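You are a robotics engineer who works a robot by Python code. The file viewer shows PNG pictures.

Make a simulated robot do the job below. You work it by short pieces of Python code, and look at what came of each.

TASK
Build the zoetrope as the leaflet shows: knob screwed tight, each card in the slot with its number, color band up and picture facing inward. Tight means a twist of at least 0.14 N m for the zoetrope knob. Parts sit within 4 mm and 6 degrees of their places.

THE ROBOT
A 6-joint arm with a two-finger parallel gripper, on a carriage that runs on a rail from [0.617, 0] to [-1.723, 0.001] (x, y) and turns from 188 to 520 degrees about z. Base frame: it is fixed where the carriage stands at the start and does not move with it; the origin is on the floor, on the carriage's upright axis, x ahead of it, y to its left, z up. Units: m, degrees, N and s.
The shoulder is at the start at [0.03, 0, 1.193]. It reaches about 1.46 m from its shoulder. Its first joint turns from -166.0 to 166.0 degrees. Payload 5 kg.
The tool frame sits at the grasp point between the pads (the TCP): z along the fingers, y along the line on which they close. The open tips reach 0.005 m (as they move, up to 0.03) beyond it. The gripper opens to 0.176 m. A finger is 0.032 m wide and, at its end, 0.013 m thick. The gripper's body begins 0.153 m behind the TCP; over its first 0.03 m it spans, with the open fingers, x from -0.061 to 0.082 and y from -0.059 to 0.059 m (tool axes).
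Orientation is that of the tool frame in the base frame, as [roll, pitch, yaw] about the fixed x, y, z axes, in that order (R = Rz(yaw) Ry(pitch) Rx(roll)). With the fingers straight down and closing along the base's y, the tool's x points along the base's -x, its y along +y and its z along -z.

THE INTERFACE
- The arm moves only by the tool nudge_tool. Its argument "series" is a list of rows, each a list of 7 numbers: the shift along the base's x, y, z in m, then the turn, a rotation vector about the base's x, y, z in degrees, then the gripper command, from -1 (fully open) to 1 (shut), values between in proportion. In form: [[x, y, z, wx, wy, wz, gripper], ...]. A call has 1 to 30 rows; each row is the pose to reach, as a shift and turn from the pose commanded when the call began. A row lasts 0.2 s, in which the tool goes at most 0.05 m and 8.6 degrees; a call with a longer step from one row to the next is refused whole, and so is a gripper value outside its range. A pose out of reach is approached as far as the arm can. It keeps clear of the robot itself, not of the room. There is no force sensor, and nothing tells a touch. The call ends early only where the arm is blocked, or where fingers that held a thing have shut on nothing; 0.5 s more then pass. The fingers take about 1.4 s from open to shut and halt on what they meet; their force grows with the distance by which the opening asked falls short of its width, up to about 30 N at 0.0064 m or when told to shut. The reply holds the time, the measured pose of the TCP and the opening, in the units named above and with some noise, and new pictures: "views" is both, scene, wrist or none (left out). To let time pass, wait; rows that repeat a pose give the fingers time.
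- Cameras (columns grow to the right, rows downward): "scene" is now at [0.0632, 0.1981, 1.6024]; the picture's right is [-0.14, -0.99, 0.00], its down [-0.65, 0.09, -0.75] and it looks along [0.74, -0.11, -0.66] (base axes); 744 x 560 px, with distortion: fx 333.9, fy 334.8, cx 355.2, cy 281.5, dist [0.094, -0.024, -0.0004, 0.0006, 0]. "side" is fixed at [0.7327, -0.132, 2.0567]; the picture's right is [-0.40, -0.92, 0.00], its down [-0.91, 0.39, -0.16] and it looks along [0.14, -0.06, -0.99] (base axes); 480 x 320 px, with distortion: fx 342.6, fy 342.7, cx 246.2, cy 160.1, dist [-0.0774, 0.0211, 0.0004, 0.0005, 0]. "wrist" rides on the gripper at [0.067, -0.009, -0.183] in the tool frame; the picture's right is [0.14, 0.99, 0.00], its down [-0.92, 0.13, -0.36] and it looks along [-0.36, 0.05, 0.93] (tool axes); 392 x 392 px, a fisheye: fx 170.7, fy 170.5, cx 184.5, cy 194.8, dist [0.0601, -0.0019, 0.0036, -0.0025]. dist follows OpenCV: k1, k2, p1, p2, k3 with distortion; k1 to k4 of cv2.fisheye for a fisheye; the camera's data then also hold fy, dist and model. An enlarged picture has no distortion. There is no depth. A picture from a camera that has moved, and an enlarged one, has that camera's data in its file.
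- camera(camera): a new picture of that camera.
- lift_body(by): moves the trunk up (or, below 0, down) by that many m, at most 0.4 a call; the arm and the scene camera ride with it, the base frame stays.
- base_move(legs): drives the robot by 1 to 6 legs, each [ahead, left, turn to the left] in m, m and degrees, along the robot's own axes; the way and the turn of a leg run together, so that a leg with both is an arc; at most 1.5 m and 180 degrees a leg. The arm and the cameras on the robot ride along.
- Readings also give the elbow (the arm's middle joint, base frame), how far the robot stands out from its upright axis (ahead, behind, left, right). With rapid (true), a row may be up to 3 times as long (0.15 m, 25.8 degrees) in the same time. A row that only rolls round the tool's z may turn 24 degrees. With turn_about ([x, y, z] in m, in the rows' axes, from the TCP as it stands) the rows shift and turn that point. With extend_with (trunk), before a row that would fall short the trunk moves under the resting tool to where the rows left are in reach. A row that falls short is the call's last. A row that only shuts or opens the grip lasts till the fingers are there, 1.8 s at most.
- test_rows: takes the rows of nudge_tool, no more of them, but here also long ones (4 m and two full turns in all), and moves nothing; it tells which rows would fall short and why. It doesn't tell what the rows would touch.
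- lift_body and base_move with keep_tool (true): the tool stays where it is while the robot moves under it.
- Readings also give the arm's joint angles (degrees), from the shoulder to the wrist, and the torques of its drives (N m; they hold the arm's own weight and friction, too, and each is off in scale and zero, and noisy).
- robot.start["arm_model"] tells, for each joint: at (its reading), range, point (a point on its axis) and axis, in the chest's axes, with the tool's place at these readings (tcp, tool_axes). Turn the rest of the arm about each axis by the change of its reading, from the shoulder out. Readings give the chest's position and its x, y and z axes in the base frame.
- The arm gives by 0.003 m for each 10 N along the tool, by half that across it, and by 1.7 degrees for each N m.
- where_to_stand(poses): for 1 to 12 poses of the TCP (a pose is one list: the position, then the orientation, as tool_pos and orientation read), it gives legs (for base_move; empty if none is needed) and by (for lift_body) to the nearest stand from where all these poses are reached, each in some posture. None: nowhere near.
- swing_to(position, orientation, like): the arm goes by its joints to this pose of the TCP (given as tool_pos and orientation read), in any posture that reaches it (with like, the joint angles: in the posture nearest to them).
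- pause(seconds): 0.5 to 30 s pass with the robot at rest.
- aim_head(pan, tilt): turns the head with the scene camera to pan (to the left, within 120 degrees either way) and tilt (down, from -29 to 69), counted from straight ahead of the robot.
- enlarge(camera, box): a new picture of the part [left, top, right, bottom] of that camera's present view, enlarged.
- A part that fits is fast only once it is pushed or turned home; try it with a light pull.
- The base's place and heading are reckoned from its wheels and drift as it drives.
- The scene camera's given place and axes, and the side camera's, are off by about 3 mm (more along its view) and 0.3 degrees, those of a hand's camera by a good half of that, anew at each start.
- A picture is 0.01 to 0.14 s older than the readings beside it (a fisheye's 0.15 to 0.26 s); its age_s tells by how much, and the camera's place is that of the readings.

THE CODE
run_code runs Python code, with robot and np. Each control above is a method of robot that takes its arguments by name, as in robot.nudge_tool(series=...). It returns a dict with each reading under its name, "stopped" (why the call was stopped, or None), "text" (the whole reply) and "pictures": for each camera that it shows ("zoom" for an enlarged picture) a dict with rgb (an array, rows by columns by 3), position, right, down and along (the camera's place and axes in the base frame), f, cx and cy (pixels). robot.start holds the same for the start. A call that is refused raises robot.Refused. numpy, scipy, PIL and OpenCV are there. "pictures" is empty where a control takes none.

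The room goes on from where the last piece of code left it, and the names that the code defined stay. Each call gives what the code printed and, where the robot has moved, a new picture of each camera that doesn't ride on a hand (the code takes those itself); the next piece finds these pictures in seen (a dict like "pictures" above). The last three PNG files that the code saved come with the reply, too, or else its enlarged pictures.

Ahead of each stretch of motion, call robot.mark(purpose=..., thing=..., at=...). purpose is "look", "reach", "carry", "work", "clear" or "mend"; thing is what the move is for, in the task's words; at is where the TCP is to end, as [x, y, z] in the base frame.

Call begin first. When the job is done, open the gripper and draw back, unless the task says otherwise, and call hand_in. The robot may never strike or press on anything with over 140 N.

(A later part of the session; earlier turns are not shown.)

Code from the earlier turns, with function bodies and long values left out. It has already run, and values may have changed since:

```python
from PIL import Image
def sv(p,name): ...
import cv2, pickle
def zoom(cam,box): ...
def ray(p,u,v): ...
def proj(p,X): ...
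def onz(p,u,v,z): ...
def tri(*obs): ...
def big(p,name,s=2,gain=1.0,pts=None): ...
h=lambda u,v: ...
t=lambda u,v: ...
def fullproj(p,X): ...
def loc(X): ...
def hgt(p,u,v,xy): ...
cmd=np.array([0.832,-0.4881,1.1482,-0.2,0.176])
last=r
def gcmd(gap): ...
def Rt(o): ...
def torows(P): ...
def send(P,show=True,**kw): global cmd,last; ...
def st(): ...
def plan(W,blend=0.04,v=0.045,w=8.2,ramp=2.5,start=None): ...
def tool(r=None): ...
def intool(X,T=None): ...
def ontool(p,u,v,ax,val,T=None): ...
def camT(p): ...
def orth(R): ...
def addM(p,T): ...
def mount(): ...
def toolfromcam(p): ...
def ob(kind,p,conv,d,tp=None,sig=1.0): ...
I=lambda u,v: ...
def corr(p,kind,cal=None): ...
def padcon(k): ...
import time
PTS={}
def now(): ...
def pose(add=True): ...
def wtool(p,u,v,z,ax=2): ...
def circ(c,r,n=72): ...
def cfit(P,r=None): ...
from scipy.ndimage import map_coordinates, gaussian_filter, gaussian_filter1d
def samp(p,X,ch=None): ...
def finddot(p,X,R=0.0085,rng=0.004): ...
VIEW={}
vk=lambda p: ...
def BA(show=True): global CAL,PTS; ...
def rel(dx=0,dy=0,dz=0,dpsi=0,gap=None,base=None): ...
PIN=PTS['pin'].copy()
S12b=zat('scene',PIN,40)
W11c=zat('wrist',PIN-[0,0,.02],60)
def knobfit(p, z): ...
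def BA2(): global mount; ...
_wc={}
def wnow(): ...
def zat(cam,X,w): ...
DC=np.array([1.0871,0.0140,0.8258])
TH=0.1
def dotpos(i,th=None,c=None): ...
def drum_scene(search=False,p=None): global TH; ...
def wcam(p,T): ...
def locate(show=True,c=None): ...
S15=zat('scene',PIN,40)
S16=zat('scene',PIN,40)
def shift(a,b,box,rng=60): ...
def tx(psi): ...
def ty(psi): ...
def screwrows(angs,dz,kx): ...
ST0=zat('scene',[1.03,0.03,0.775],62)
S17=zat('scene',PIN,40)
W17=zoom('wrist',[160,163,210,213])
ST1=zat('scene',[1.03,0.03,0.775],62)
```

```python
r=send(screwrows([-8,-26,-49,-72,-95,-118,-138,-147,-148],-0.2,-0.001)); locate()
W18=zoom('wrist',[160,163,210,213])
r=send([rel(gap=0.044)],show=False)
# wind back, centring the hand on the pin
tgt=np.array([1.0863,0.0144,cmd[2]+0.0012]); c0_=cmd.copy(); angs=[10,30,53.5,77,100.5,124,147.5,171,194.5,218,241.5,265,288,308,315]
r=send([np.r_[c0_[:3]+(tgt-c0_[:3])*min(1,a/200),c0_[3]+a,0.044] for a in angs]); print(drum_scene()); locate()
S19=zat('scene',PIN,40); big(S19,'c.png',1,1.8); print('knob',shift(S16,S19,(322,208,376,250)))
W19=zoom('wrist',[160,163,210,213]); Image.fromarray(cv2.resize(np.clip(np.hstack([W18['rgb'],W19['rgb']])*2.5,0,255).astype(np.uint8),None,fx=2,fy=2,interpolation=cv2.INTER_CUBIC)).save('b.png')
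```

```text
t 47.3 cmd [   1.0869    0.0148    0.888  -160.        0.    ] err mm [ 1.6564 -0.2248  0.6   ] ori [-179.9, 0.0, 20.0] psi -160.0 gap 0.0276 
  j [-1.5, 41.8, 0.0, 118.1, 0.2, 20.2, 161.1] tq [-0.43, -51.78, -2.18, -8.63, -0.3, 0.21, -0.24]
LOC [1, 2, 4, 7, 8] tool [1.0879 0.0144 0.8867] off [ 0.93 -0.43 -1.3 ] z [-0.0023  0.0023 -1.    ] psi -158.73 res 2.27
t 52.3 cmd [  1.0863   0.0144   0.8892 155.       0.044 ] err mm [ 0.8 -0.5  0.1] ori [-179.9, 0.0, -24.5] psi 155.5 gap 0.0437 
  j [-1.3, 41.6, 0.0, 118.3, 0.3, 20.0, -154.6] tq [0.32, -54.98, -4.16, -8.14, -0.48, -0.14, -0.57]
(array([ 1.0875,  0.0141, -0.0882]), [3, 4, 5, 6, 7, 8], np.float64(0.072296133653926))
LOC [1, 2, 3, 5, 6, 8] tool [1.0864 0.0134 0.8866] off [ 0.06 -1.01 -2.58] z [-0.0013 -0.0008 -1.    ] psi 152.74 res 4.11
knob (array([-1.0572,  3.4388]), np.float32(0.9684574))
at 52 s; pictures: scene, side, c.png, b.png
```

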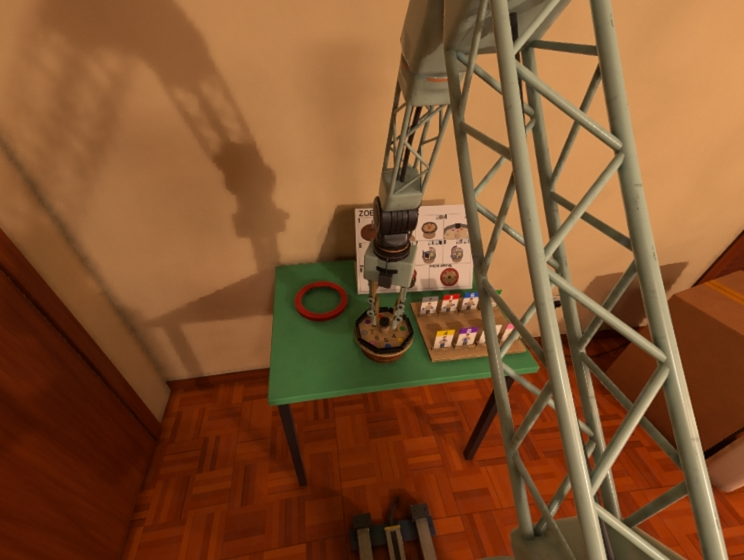

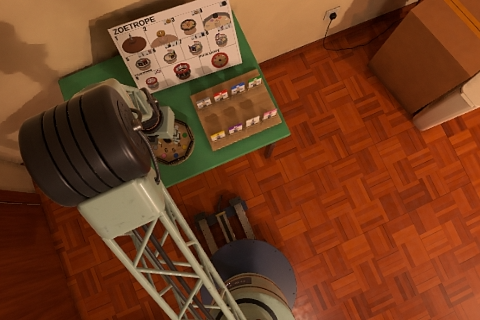

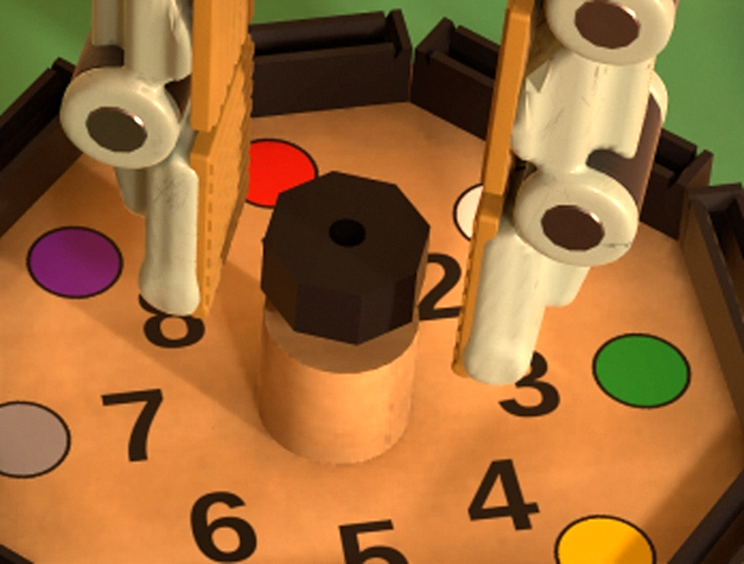

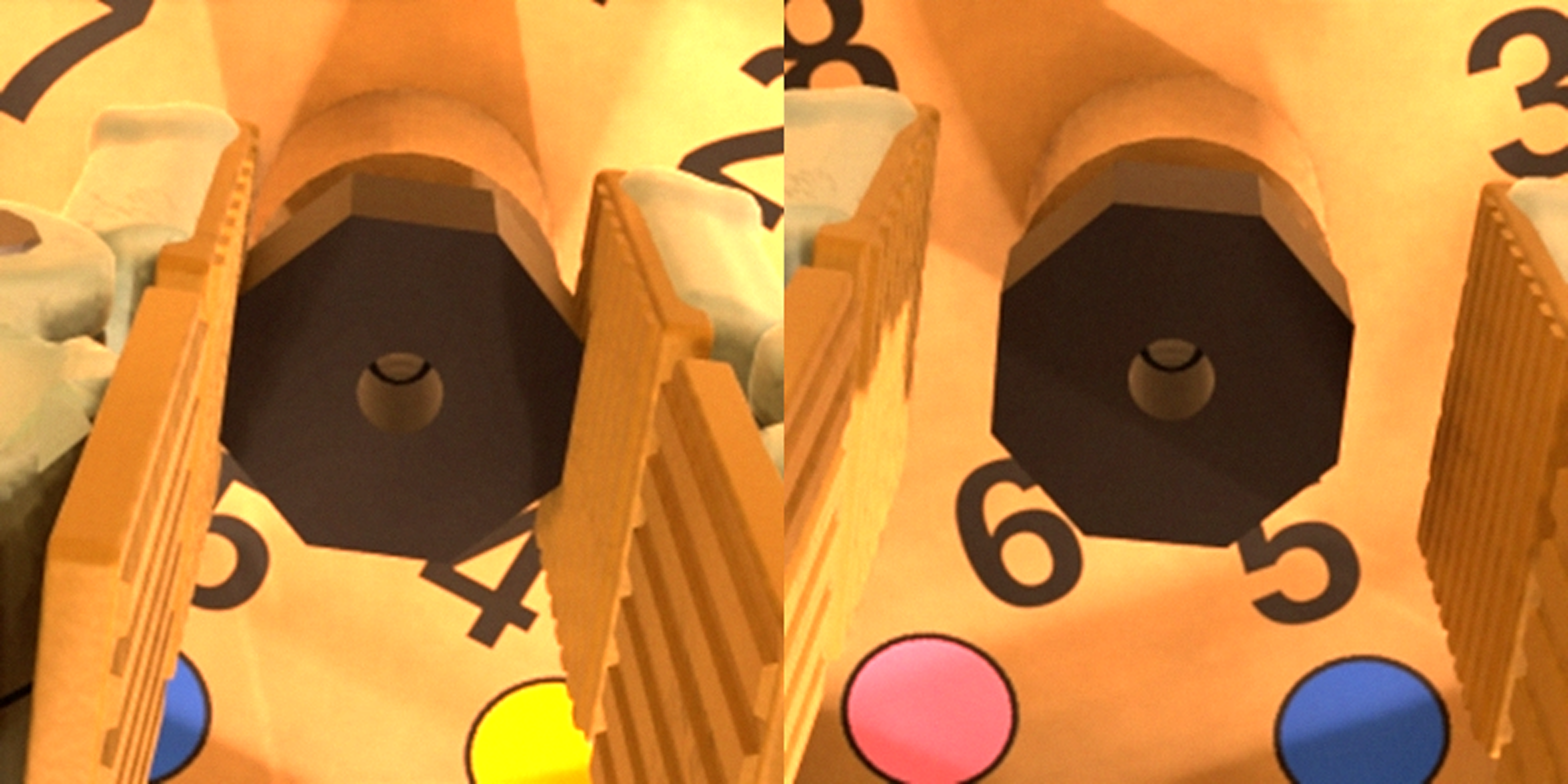

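```python
sc=corr(S12b,'s')
print('knob top',hgt(sc,346.5,232,PIN),'tip',hgt(sc,343.5,268.5,PIN),'hub top',hgt(sc,341.5,315,PIN),'start',hgt(sc,347.6,228.6,PIN))
wq=wcam(W11c,VIEW[vk(W11c)]); print('shoulder',hgt(wq,*h(386,427),PIN),'hub',hgt(wq,*h(382,426),PIN),'tip',hgt(wq,*h(483.5,440.5),PIN))
ANG=[10,30,53.5,77,100.5,124,147.5,171,194.5,218,241.5,265,288,306,314,315]
def back():
    send([rel(gap=0.044)],show=False); c=cmd.copy()
    return send([np.r_[c[:3],c[3]+a,0.044] for a in ANG])
r=send([rel(gap=0)])
r=send(screwrows([-a for a in ANG],-0.9,0.0))
r=back(); print(drum_scene())
S20=zat('scene',PIN,40); big(S20,'c.png',1,1.8); print('knob',shift(S16,S20,(322,208,376,250)))
ST1=zat('scene',[1.03,0.03,0.775],62); print('stand',shift(ST0,ST1,(280,285,480,335),20))
```

```text
knob top [1.0866 0.0146 0.8739] tip [1.0866 0.0146 0.8642] hub top [1.0865 0.0142 0.8517] start [1.0865 0.0145 0.8748]
shoulder [1.0864 0.0141 0.8514] hub [1.0864 0.0141 0.8508] tip [1.0865 0.0144 0.8638]
t 53.0 cmd [  1.0863   0.0144   0.8892 155.       0.    ] err mm [ 1.8 -0.5  0.1] ori [-179.8, 0.0, -25.0] psi 155.0 gap 0.0273 
  j [-1.4, 41.6, 0.0, 118.3, 0.5, 20.0, -154.2] tq [1.92, -53.96, -1.56, -6.64, -0.83, 0.5, 0.09]
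t 57.4 cmd [   1.0863    0.0144    0.8883 -160.        0.    ] err mm [ 0.9 -0.2  0.3] ori [179.9, -0.1, 19.9] psi -160.1 gap 0.0273 
  j [-1.4, 41.7, 0.0, 118.3, 0.2, 19.8, 161.1] tq [0.79, -50.7, -3.6, -7.14, 0.44, 0.69, -0.41]
t 62.6 cmd [  1.0863   0.0144   0.8883 155.       0.044 ] err mm [ 0.1 -0.3 -0. ] ori [-179.9, 0.2, -24.9] psi 155.1 gap 0.044 
  j [-1.3, 41.9, 0.0, 118.2, 0.6, 20.1, -154.5] tq [-2.36, -51.39, -2.05, -8.26, -0.32, -0.14, -0.33]
(array([ 1.0874,  0.0142, -0.0851]), [3, 4, 5, 6, 7, 8], np.float64(0.07562264743468666))
knob (array([-3.1368,  6.8355]), np.float32(0.9718136))
stand (array([-1.6678,  0.0118]), np.float32(0.99053395))
at 63 s; pictures: scene, side, c.png
```

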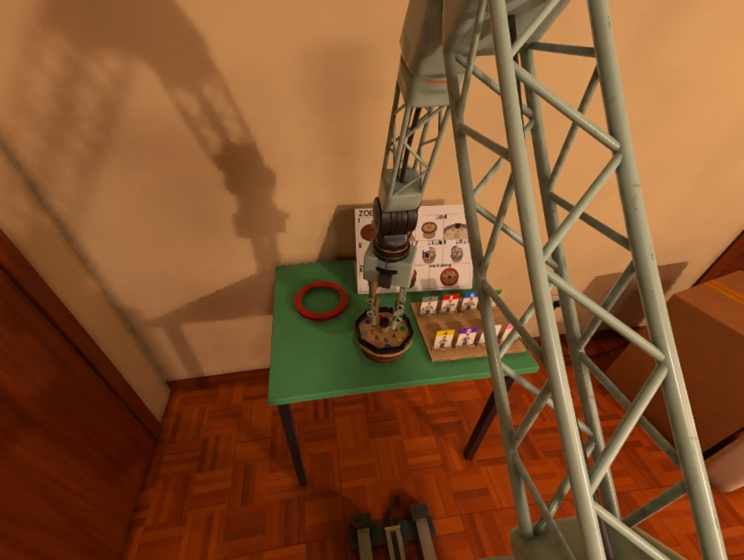

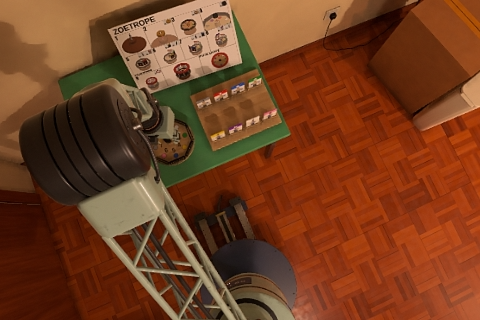

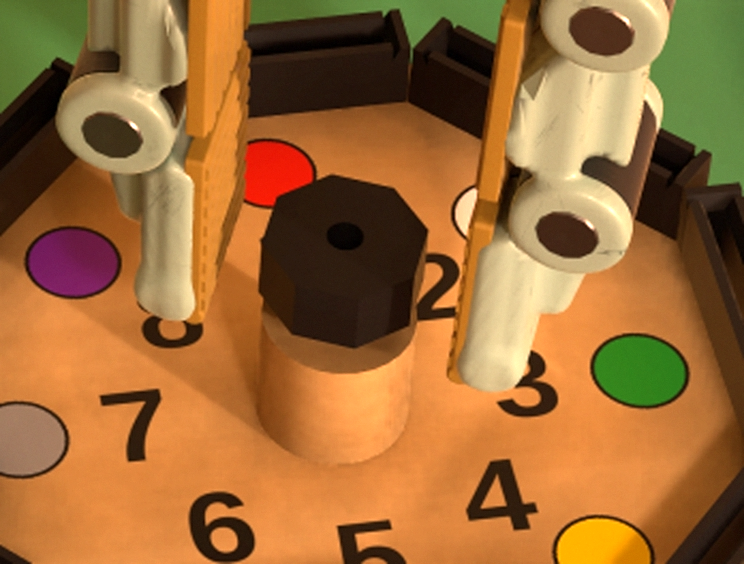

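```python
def knobz():
    p=zat('scene',PIN,40); d,m=shift(S16,p,(322,208,376,250)); q=zat('scene',[1.03,0.03,0.775],62)
    print('knob top',hgt(corr(p,'s'),347.6+d[0],228.6+d[1],PIN),m,'stand',shift(ST0,q,(280,285,480,335),20)); return p
r=send([rel(gap=0.025)])
r=send(screwrows([-a for a in ANG],-0.9,0.0))
W21=zoom('wrist',[160,163,210,213]); big(W21,'a.png',1,2.5); print(drum_scene())
if abs(last['orientation'][2]-20)<0.5:
    r=back(); big(knobz(),'c.png',1,1.8)
```

```text
t 63.1 cmd [  1.0863   0.0144   0.8883 155.       0.025 ] err mm [ 0.2  0.1 -0. ] ori [-179.9, 0.2, -24.9] psi 155.1 gap 0.028 
  j [-1.4, 41.9, 0.0, 118.2, 0.6, 20.1, -154.4] tq [0.57, -54.72, -1.63, -8.69, -0.18, -0.06, -0.38]
t 67.3 cmd [   1.0863    0.0144    0.8874 -160.        0.025 ] err mm [ 0.3 -0.8 -1.8] ori [179.9, 0.0, 20.0] psi -160.0 gap 0.028 
  j [-1.5, 41.9, 0.0, 118.4, -0.2, 19.7, 161.3] tq [0.85, -53.45, -2.73, -7.62, -0.45, -0.37, -0.58]
(array([ 1.0874,  0.0144, -0.0725]), [3, 4, 5, 6, 7, 8], np.float64(0.07904316336912656))
t 72.2 cmd [  1.0863   0.0144   0.8874 155.       0.044 ] err mm [ 0.3  1.4 -0.5] ori [-179.9, -0.2, -24.9] psi 155.1 gap 0.0443 
  j [-1.4, 41.8, 0.0, 118.5, 0.1, 19.5, -154.1] tq [0.01, -55.28, -3.28, -7.42, -0.3, 0.09, -0.11]
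knob top [1.0866 0.0146 0.8719] 0.96949494 stand (array([-0.8485, -0.1069]), np.float32(0.9908676))
at 72 s; pictures: scene, side, a.png, c.png
```

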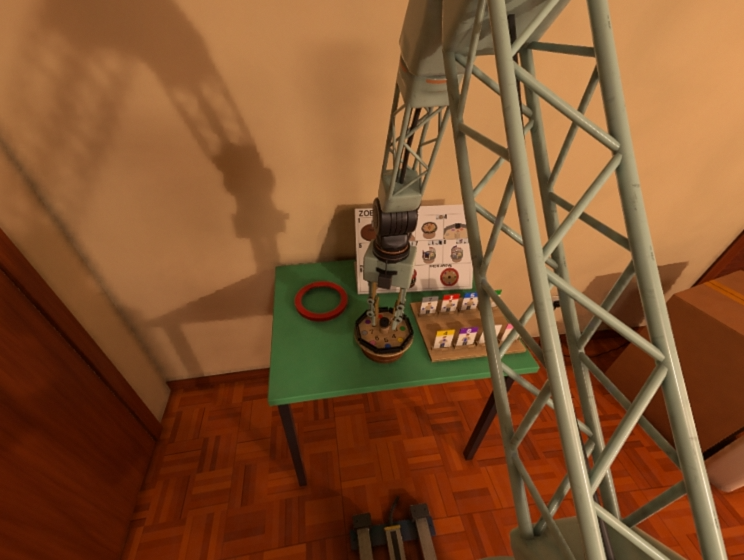

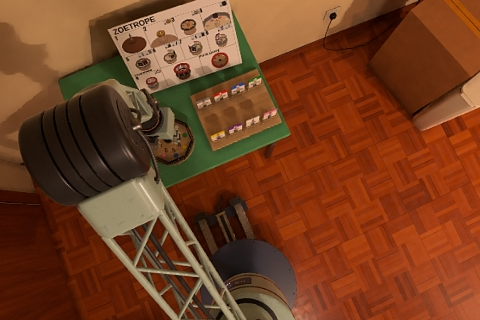

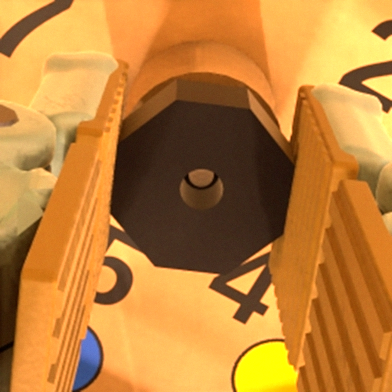

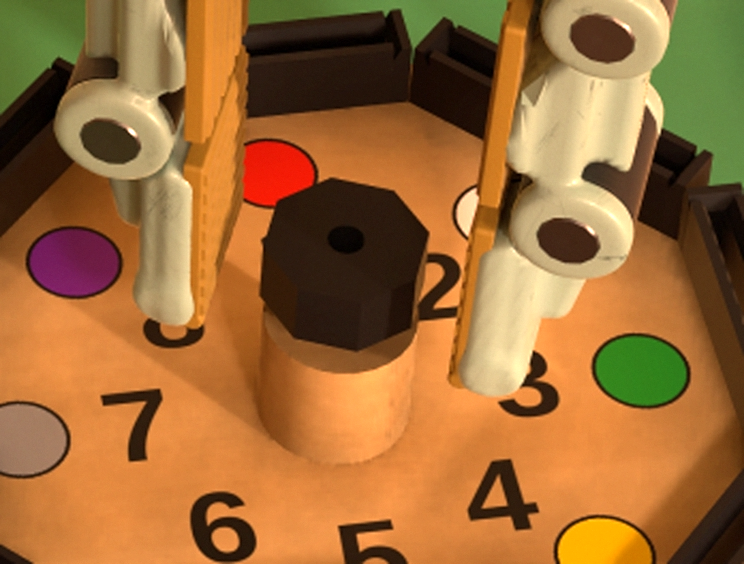

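```python
def knobang():
    p=zoom('wrist',[160,163,210,213]); im=knobfit(p,.0145).sum(-1); im=gaussian_filter(np.log(im+30),2); gx,gy=np.gradient(im)
    m=np.hypot(gx,gy); I_,J_=np.mgrid[:440,:440]; msk=(I_<170)&(np.abs(J_-218)<110)&(np.abs(np.hypot(I_-220,J_-218)-143)<25)
    z=(m**2*np.exp(8j*np.arctan2(gy,gx)))[msk].sum(); return np.degrees(np.angle(z))/8,p
r=send([rel(gap=0.025)]); print(knobang()[0])
r=send(screwrows([-a for a in ANG],-0.9,0.0))
a,W21=knobang(); big(W21,'a.png',1,2.5); print(a,drum_scene())
if abs(last['orientation'][2]-20)<0.4 and abs(a)<2:
    r=back(); big(knobz(),'c.png',1,1.8)
```

```text
t 73.2 cmd [  1.0863   0.0144   0.8874 155.       0.025 ] err mm [ 0.6  1.8 -0.5] ori [-179.9, -0.3, -24.8] psi 155.2 gap 0.028 
  j [-1.5, 41.8, 0.0, 118.5, 0.1, 19.5, -154.0] tq [0.25, -53.89, -1.95, -8.45, -0.46, 0.12, -0.21]
0.06791750926645862
t 77.3 cmd [   1.0863    0.0144    0.8865 -160.        0.025 ] err mm [ 0.3  0.7 -0.9] ori [179.9, 0.1, 20.0] psi -160.0 gap 0.028 
  j [-1.5, 42.0, 0.0, 118.3, -0.3, 19.9, 161.6] tq [0.63, -54.23, -2.08, -8.34, 0.15, 0.13, -0.54]
2.141867929406108 (array([ 1.0875,  0.0142, -0.0923]), [3, 4, 5, 6, 7, 8], np.float64(0.07736896944712776))
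at 77 s; pictures: scene, side, a.png
```

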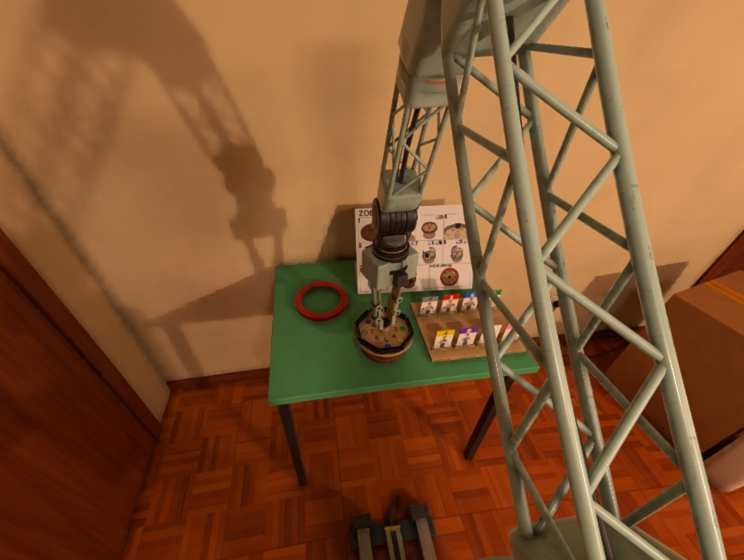

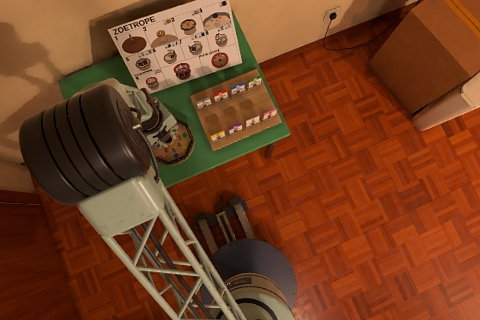

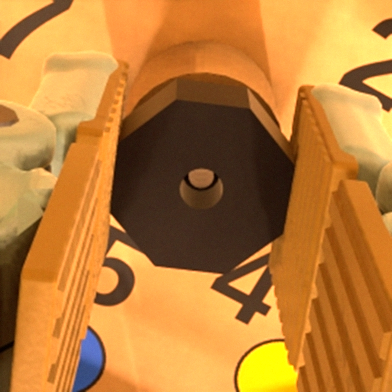

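```python
def knobang(p=None):
    p=p or zoom('wrist',[160,163,210,213]); im=gaussian_filter(np.log(knobfit(p,.0145).sum(-1)+30),1.5)
    def score(x):
        s=0; u=np.linspace(-50,50,21)
        for k in (0,1,3,4,5,7):
            a=np.radians(x[2]+45*k); n=np.array([np.cos(a),np.sin(a)]); tt=np.array([-n[1],n[0]])
            f=lambda d:map_coordinates(im,(x[:2]+n*d+u[:,None]*tt).T,order=1)
            s+=np.tanh((f(x[3]+2.5)-f(x[3]-2.5))/.4).sum()
        return -s
    from scipy.optimize import minimize
    c=min(([i,j,a,138.5] for i in range(205,236,3) for j in (212,215,218,221,224) for a in range(-22,23,2)),key=lambda x:score(np.array(x,float)))
    s=minimize(score,np.array(c,float),method='Nelder-Mead',options=dict(initial_simplex=np.vstack([c,np.array(c)+np.eye(4)])))
    return s.x[2],p
print(knobang(W21)[0],knobang(W18)[0],knobang(W19)[0])
r=back(); big(knobz(),'c.png',1,1.8)
r=send([rel(gap=0.025)]); a0=knobang()[0]; print(a0)
for angs in ([8,28,51,74,97,114,120],[10,30,42,45],[10,30,42,45],[10,30,42,45],[10,30,42,45]):
    r=send(screwrows([-a for a in angs],-angs[-1]/360,0.0)); a,W22=knobang(); d=drum_scene(); print(a,d)
    if abs(a-a0)>1 or last['finger_gap']>0.0283 or abs(d[0][2])>0.7 or (last['orientation'][2]%360-180-cmd[3])>0.35: break
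big(W22,'a.png',2,2.5)
```

```text
-0.4419816297001814 -0.2517282664483764 -2.8242034309233404
t 82.3 cmd [  1.0863   0.0144   0.8865 155.       0.044 ] err mm [ 0.   0.6 -0.9] ori [179.8, 0.0, -24.6] psi 155.4 gap 0.0443 
  j [-1.5, 42.0, 0.0, 118.2, -0.2, 20.0, -153.8] tq [-1.05, -54.79, -3.66, -8.2, -0.46, 0.02, 0.36]
knob top [1.0866 0.0146 0.8712] 0.96999633 stand (array([-0.7129, -0.0844]), np.float32(0.99103826))
t 83.0 cmd [  1.0863   0.0144   0.8865 155.       0.025 ] err mm [ 0.3  0.9 -0.9] ori [179.9, 0.1, -25.2] psi 154.8 gap 0.0277 
  j [-1.5, 42.0, 0.0, 118.2, -0.2, 19.9, -153.3] tq [1.42, -55.23, -3.23, -8.07, -0.78, 0.59, -0.07]
-0.1433674756109273
t 84.9 cmd [ 1.0863  0.0144  0.8862 35.      0.025 ] err mm [ 0.8     0.9    -0.8667] ori [-180.0, -0.2, -145.2] psi 34.8 gap 0.0277 
  j [-1.5, 42.0, 0.0, 118.1, -0.1, 20.0, -33.3] tq [4.53, -53.99, -1.66, -7.8, -0.11, 0.11, -0.31]
-0.18430704594413858 (array([ 1.0875,  0.0142, -0.0786]), [3, 4, 5, 6, 7, 8], np.float64(0.07324065834385934))
t 85.9 cmd [  1.0863   0.0144   0.886  -10.       0.025 ] err mm [ 0.6     0.7    -0.9417] ori [180.0, 0.0, 170.4] psi -9.6 gap 0.0282 
  j [-1.5, 42.0, 0.0, 118.3, 0.2, 19.7, 10.8] tq [0.15, -53.91, -3.36, -8.27, 0.05, -0.35, 0.14]
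-0.295550622896085 (array([ 1.0875,  0.0142, -0.0818]), [3, 4, 5, 6, 7, 8], np.float64(0.07074059172814574))
at 86 s; pictures: scene, side, c.png, a.png
```

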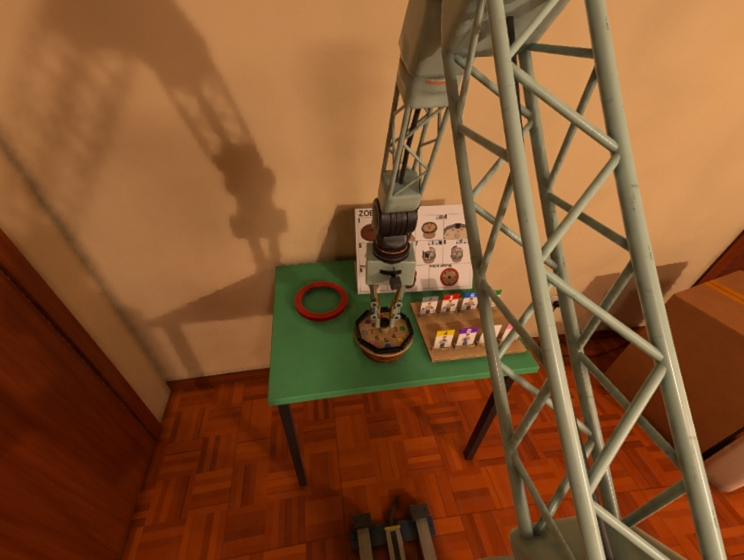

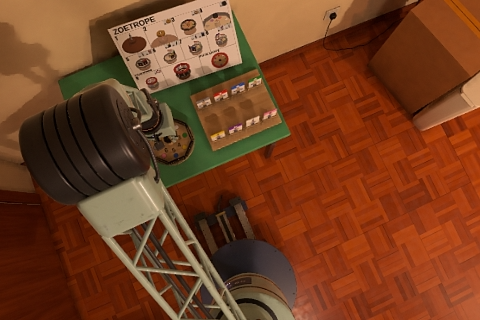

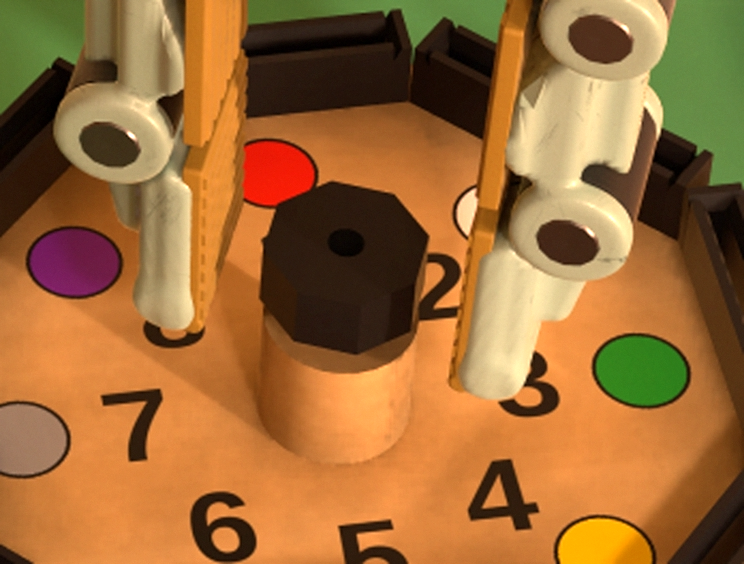

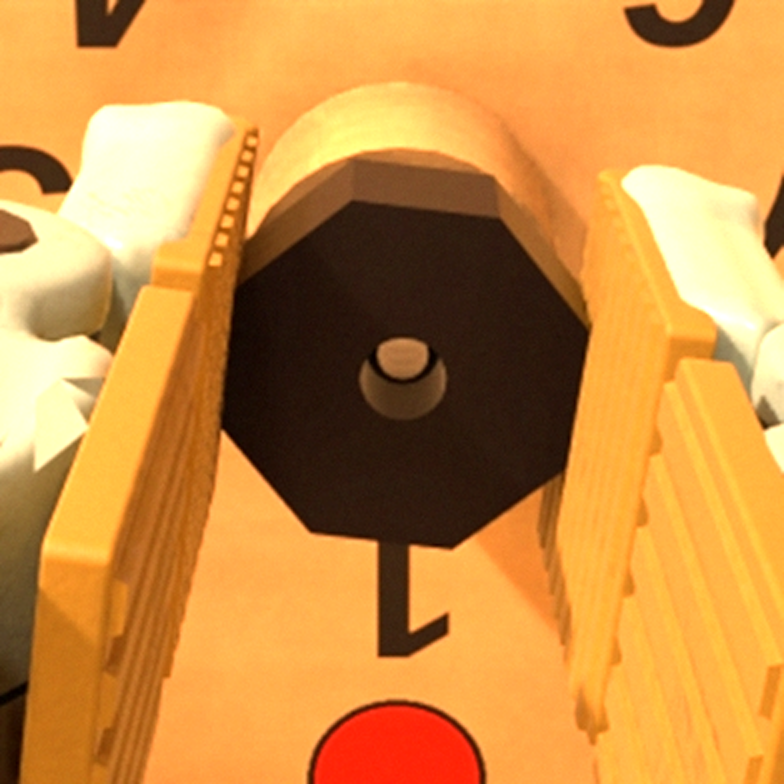

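```python
r=send(screwrows([-5,-11,-14.5,-15],-0.04,0.0)); a,W22=knobang(); d=drum_scene(); print(a,d); locate()
big(knobz(),'c.png',1,1.8); big(W22,'a.png',2,2.5)
```

```text
t 87.0 cmd [  1.0863   0.0144   0.886  -25.       0.025 ] err mm [ 0.7     0.6    -0.9017] ori [-180.0, 0.0, 155.6] psi -24.4 gap 0.0295 
  j [-1.5, 42.0, 0.0, 118.3, 0.0, 19.7, 25.8] tq [0.68, -55.35, -3.62, -8.39, -0.15, 0.15, -0.17]
-12.18320528079867 (array([ 1.0875,  0.0142, -0.0799]), [3, 4, 5, 6, 7, 8], np.float64(0.07516108393134634))
LOC [1, 4, 5, 6, 7] tool [1.0876 0.0141 0.8831] off [ 1.34 -0.28 -2.86] z [ 0.0001 -0.0028 -1.    ] psi -24.06 res 1.05
knob top [1.0866 0.0146 0.8707] 0.9575986 stand (array([-0.6427, -0.0535]), np.float32(0.99102855))
at 87 s; pictures: scene, side, c.png, a.png
```

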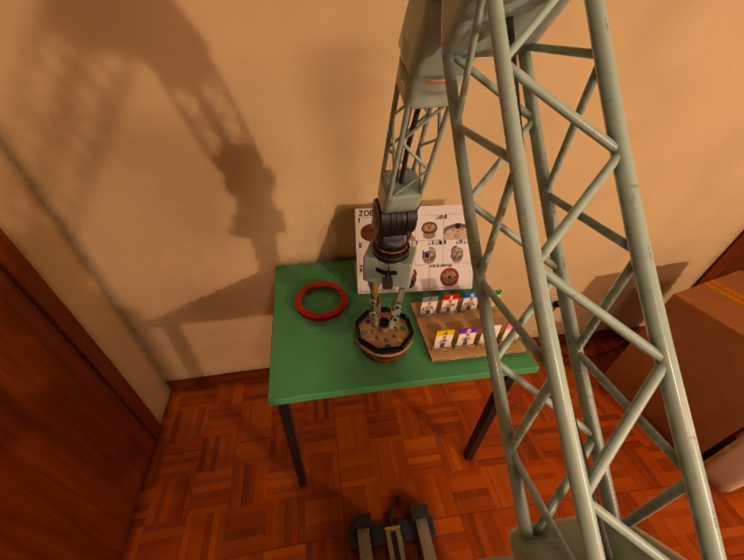

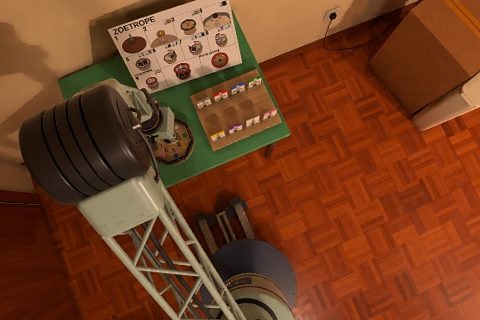

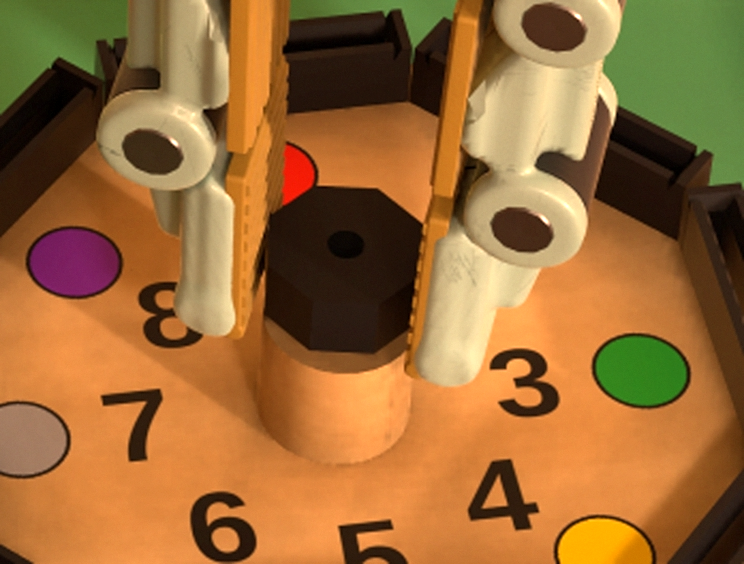

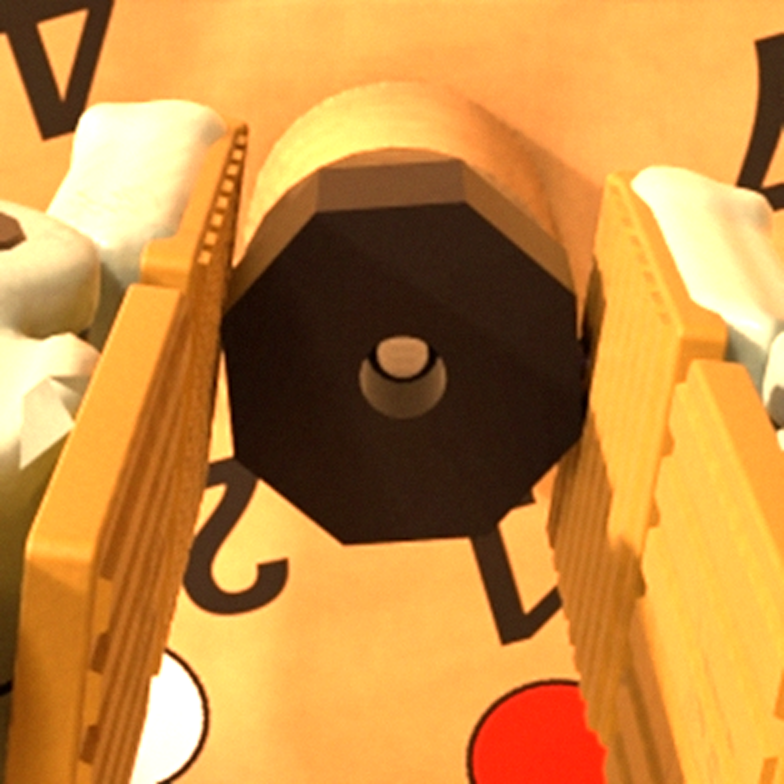

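```python
CARD={k:(PTS[k+'L']+PTS[k+'R'])/2-[0.0015,0,0] for k in '12345678'}; print(CARD)
robot.mark(purpose='clear',thing='knob',at=[1.087,0.0145,0.92])
r=send([rel(gap=0.044)],show=False)
OFF=np.array([.0006,0,-.001]); c=CARD['1']
robot.mark(purpose='reach',thing='card 1',at=[float(c[0]),float(c[1]),0.858])
a=cmd.copy(); a[2]=0.94; tg=np.array([c[0],c[1],0.897])-OFF
P=plan([a,[tg[0],tg[1],0.94,90,.03],[*tg,90,.03]],blend=[0.03,0.04])
r=send(P+[P[-1]]); pose()
W23=zoom('wrist',[145,125,225,205]); big(W23,'a.png',3,1.5); big(knobz(),'c.png',1,1.8)
```

```text
{'1': array([ 1.1763, -0.2258,  0.8574]), '2': array([ 1.0365, -0.2958,  0.8574]), '3': array([ 1.1759, -0.366 ,  0.8574]), '4': array([ 1.0363, -0.1559,  0.8574]), '5': array([ 1.1761, -0.2959,  0.8574]), '6': array([ 1.0364, -0.3658,  0.8574]), '7': array([ 1.1764, -0.1559,  0.8574]), '8': array([ 1.0363, -0.2257,  0.8574])}
t 92.1 cmd [ 1.1757 -0.2258  0.898  90.      0.03  ] err mm [ 0.621   0.5072 -1.3   ] ori [-179.9, 0.1, -90.0] psi 90.0 gap 0.0313 
  j [16.4, 46.8, 0.0, 101.3, 0.1, 31.8, -106.7] tq [-0.39, -61.47, -2.57, -11.59, -0.31, 0.21, -0.43]
tool [ 1.177  -0.2261  0.8984] off mm [ 1.34 -0.31  0.37] zaxis [ 0.0026  0.0002 -1.    ] psi 90.07
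knob top [1.0866 0.0146 0.8707] 0.945447 stand (array([-0.411,  0.152]), np.float32(0.9833362))
at 92 s; pictures: scene, side, a.png, c.png
```

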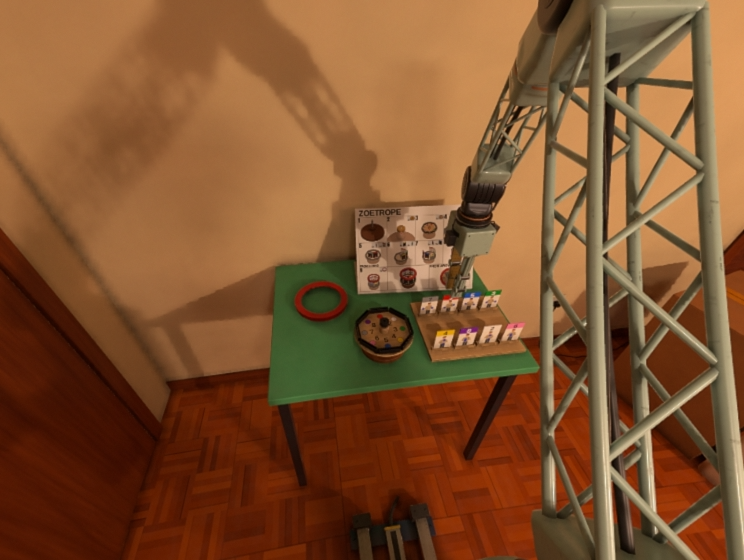

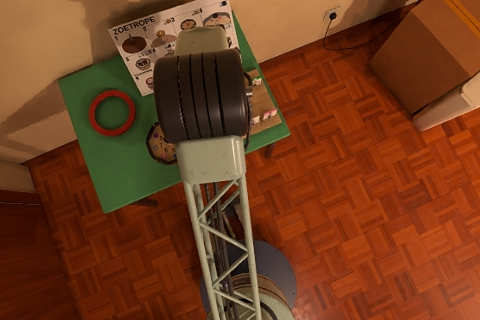

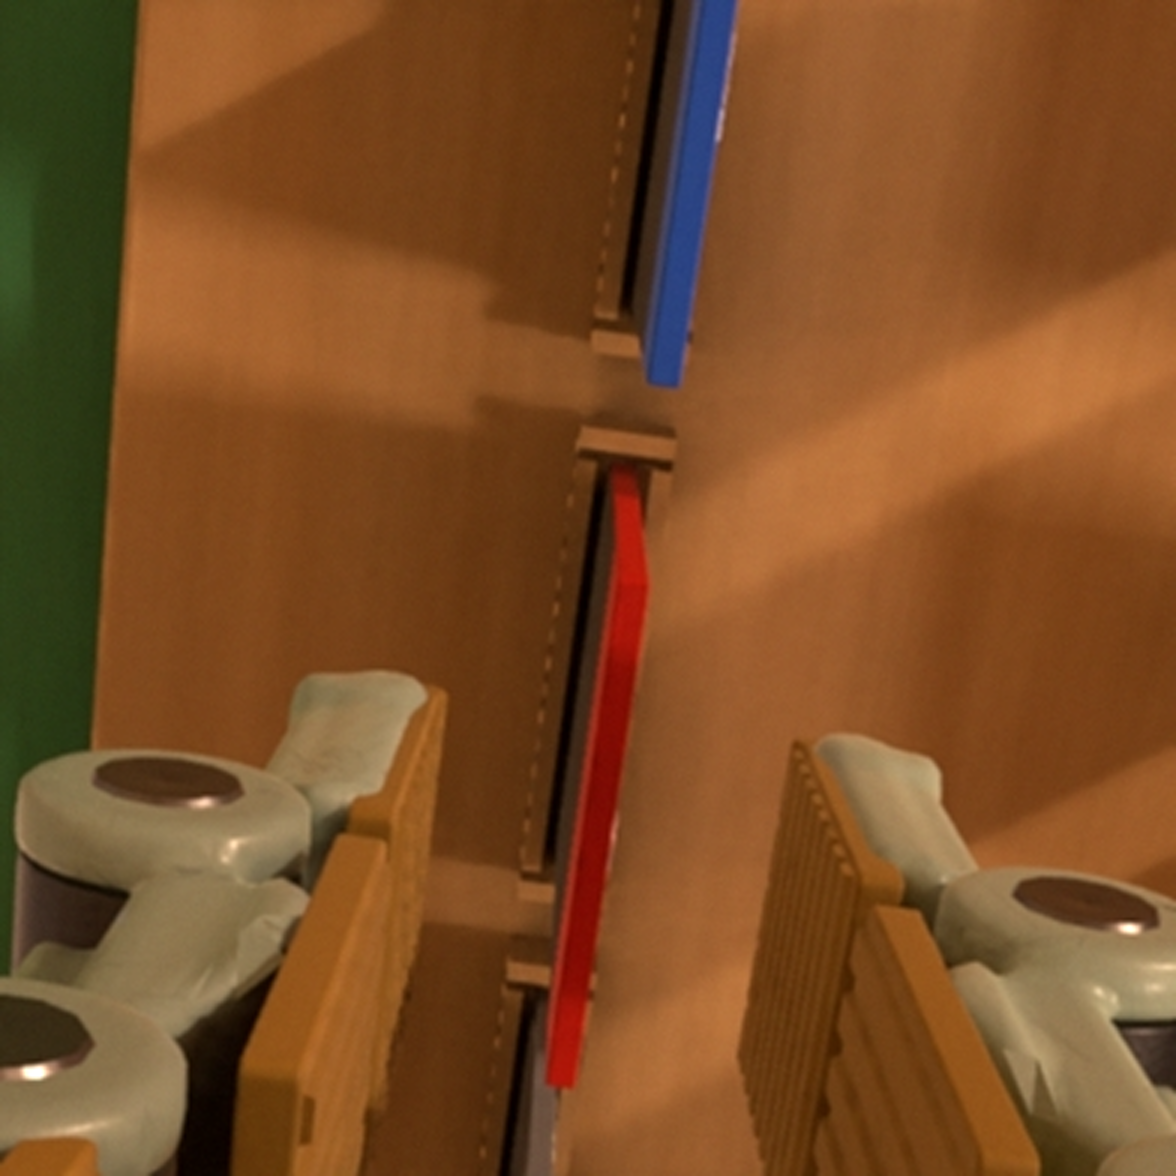

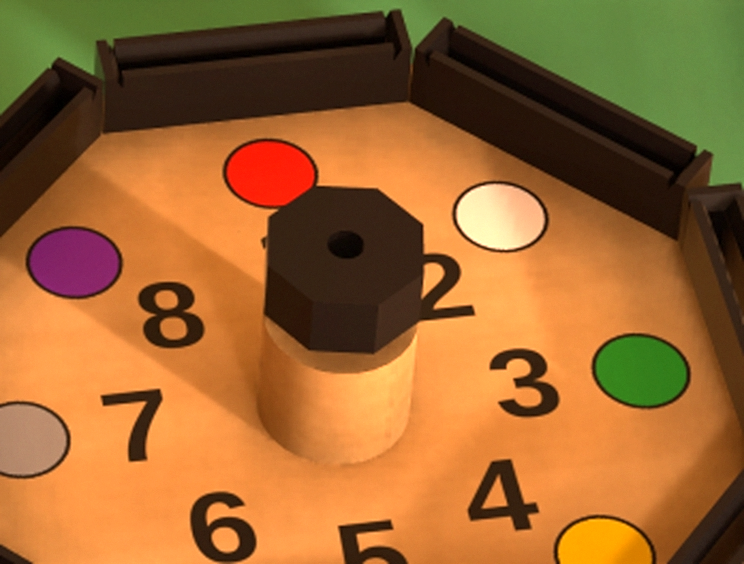

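```python
for z in (.039,.041):
    Q=[wtool(W23,*t(*uv),z) for uv in [(616,582),(647,587),(547,1085),(574,1089)]]; print(z,Q)
print('low',[wtool(W23,*t(*uv),.1145) for uv in [(611,462),(635,466)]],'holder',[wtool(W23,*t(*uv),.111) for uv in [(578,447),(675,457),(520,895)]])
print(drum_scene()); locate()
```

```text
0.039 [array([25.593, -1.613, 39.   ]), array([25.5267,  1.3441, 39.    ]), array([-26.1359,  -1.3034,  39.    ]), array([-26.197 ,   1.4848,  39.    ])]
0.041 [array([25.2245, -1.5338, 41.    ]), array([25.1575,  1.45  , 41.    ]), array([-26.9712,  -1.2214,  41.    ]), array([-27.0329,   1.592 ,  41.    ])]
low [array([ 26.292 ,  -1.3429, 114.5   ]), array([ 26.2174,   1.6704, 114.5   ])] holder [array([ 27.9924,  -5.6931, 111.    ]), array([ 28.4287,   6.2151, 111.    ]), array([-29.9526,  -5.397 , 111.    ])]
(array([ 1.0875,  0.0141, -0.0772]), [1, 2, 3, 4, 5, 6, 7, 8], np.float64(0.07610840238090147))
LOC [2] tool [ 1.1773 -0.2274  0.897 ] off [ 1.6  -1.57 -1.01] z [ 0.0029 -0.0009 -1.    ] psi 90.07 res 0.38
at 92 s; pictures: 306_zoom.png, 307_zoom.png, 308_zoom.png
```

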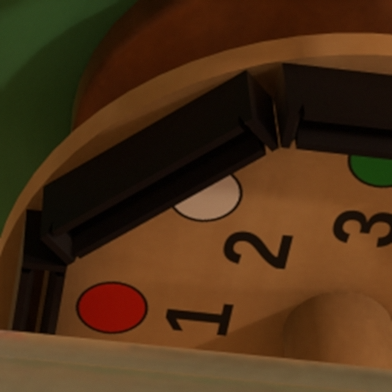

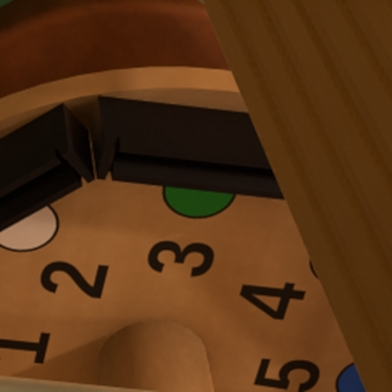

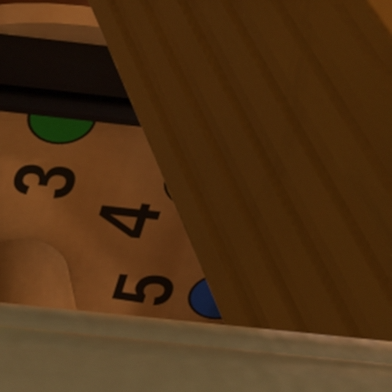

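```python
def slot(i,r=0.0779):
    a=np.radians(TH-45*(i-1)); return DC+r*np.array([np.cos(a),np.sin(a),0])
P=plan([rel(0,0.3,-39,gap=0.016)],v=0.02); g=P[-1].copy(); g[4]=0
r=send(P+[g]); W24=zoom('wrist',[150,125,220,195])
s_=slot(1); tg=np.array([s_[0],s_[1],0.933])-OFF; ps=90+TH
robot.mark(purpose='carry',thing='card 1',at=[float(s_[0]),float(s_[1]),0.912])
a=cmd.copy(); a[2]=0.975
P=plan([a,[tg[0],tg[1],0.975,ps,0],[*tg,ps,0]],blend=[0.025,0.035],v=0.04,ramp=3)
r=send(P+[P[-1]]); print(drum_scene()); T=locate()
W25=zoom('wrist',[150,125,220,195]); S25=zat('scene',s_+[0,0,.04],62)
big(W24,'a.png',2,1.5); big(W25,'b.png',3,2); big(S25,'c.png',2,1.8)
```

```text
t 94.0 cmd [ 1.1757 -0.2255  0.859  90.      0.    ] err mm [-0.279  -1.2928 -1.4   ] ori [180.0, 0.2, -90.0] psi 90.0 gap 0.003 
  j [16.4, 49.5, 0.0, 101.4, 0.1, 29.0, -106.8] tq [-0.86, -63.9, -2.83, -12.1, -0.43, 0.1, -0.36]
t 97.0 cmd [ 1.1644  0.0139  0.934  89.9228  0.    ] err mm [ 0.5001  0.1049 -2.3   ] ori [179.9, 0.0, -89.9] psi 90.1 gap 0.003 
  j [-1.2, 41.9, 0.0, 107.2, 0.3, 30.9, -89.3] tq [0.02, -57.66, -2.52, -9.59, -0.5, 0.04, -0.16]
(array([ 1.0874,  0.0142, -0.0762]), [1, 2, 3, 4, 5, 6, 7, 8], np.float64(0.08169271548708507))
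LOC [1, 2, 3, 4, 5, 6] tool [1.1648 0.0142 0.933 ] off [ 0.38  0.35 -1.04] z [-0.0026  0.0025 -1.    ] psi 90.15 res 0.52
at 97 s; pictures: scene, side, a.png, b.png, c.png
```

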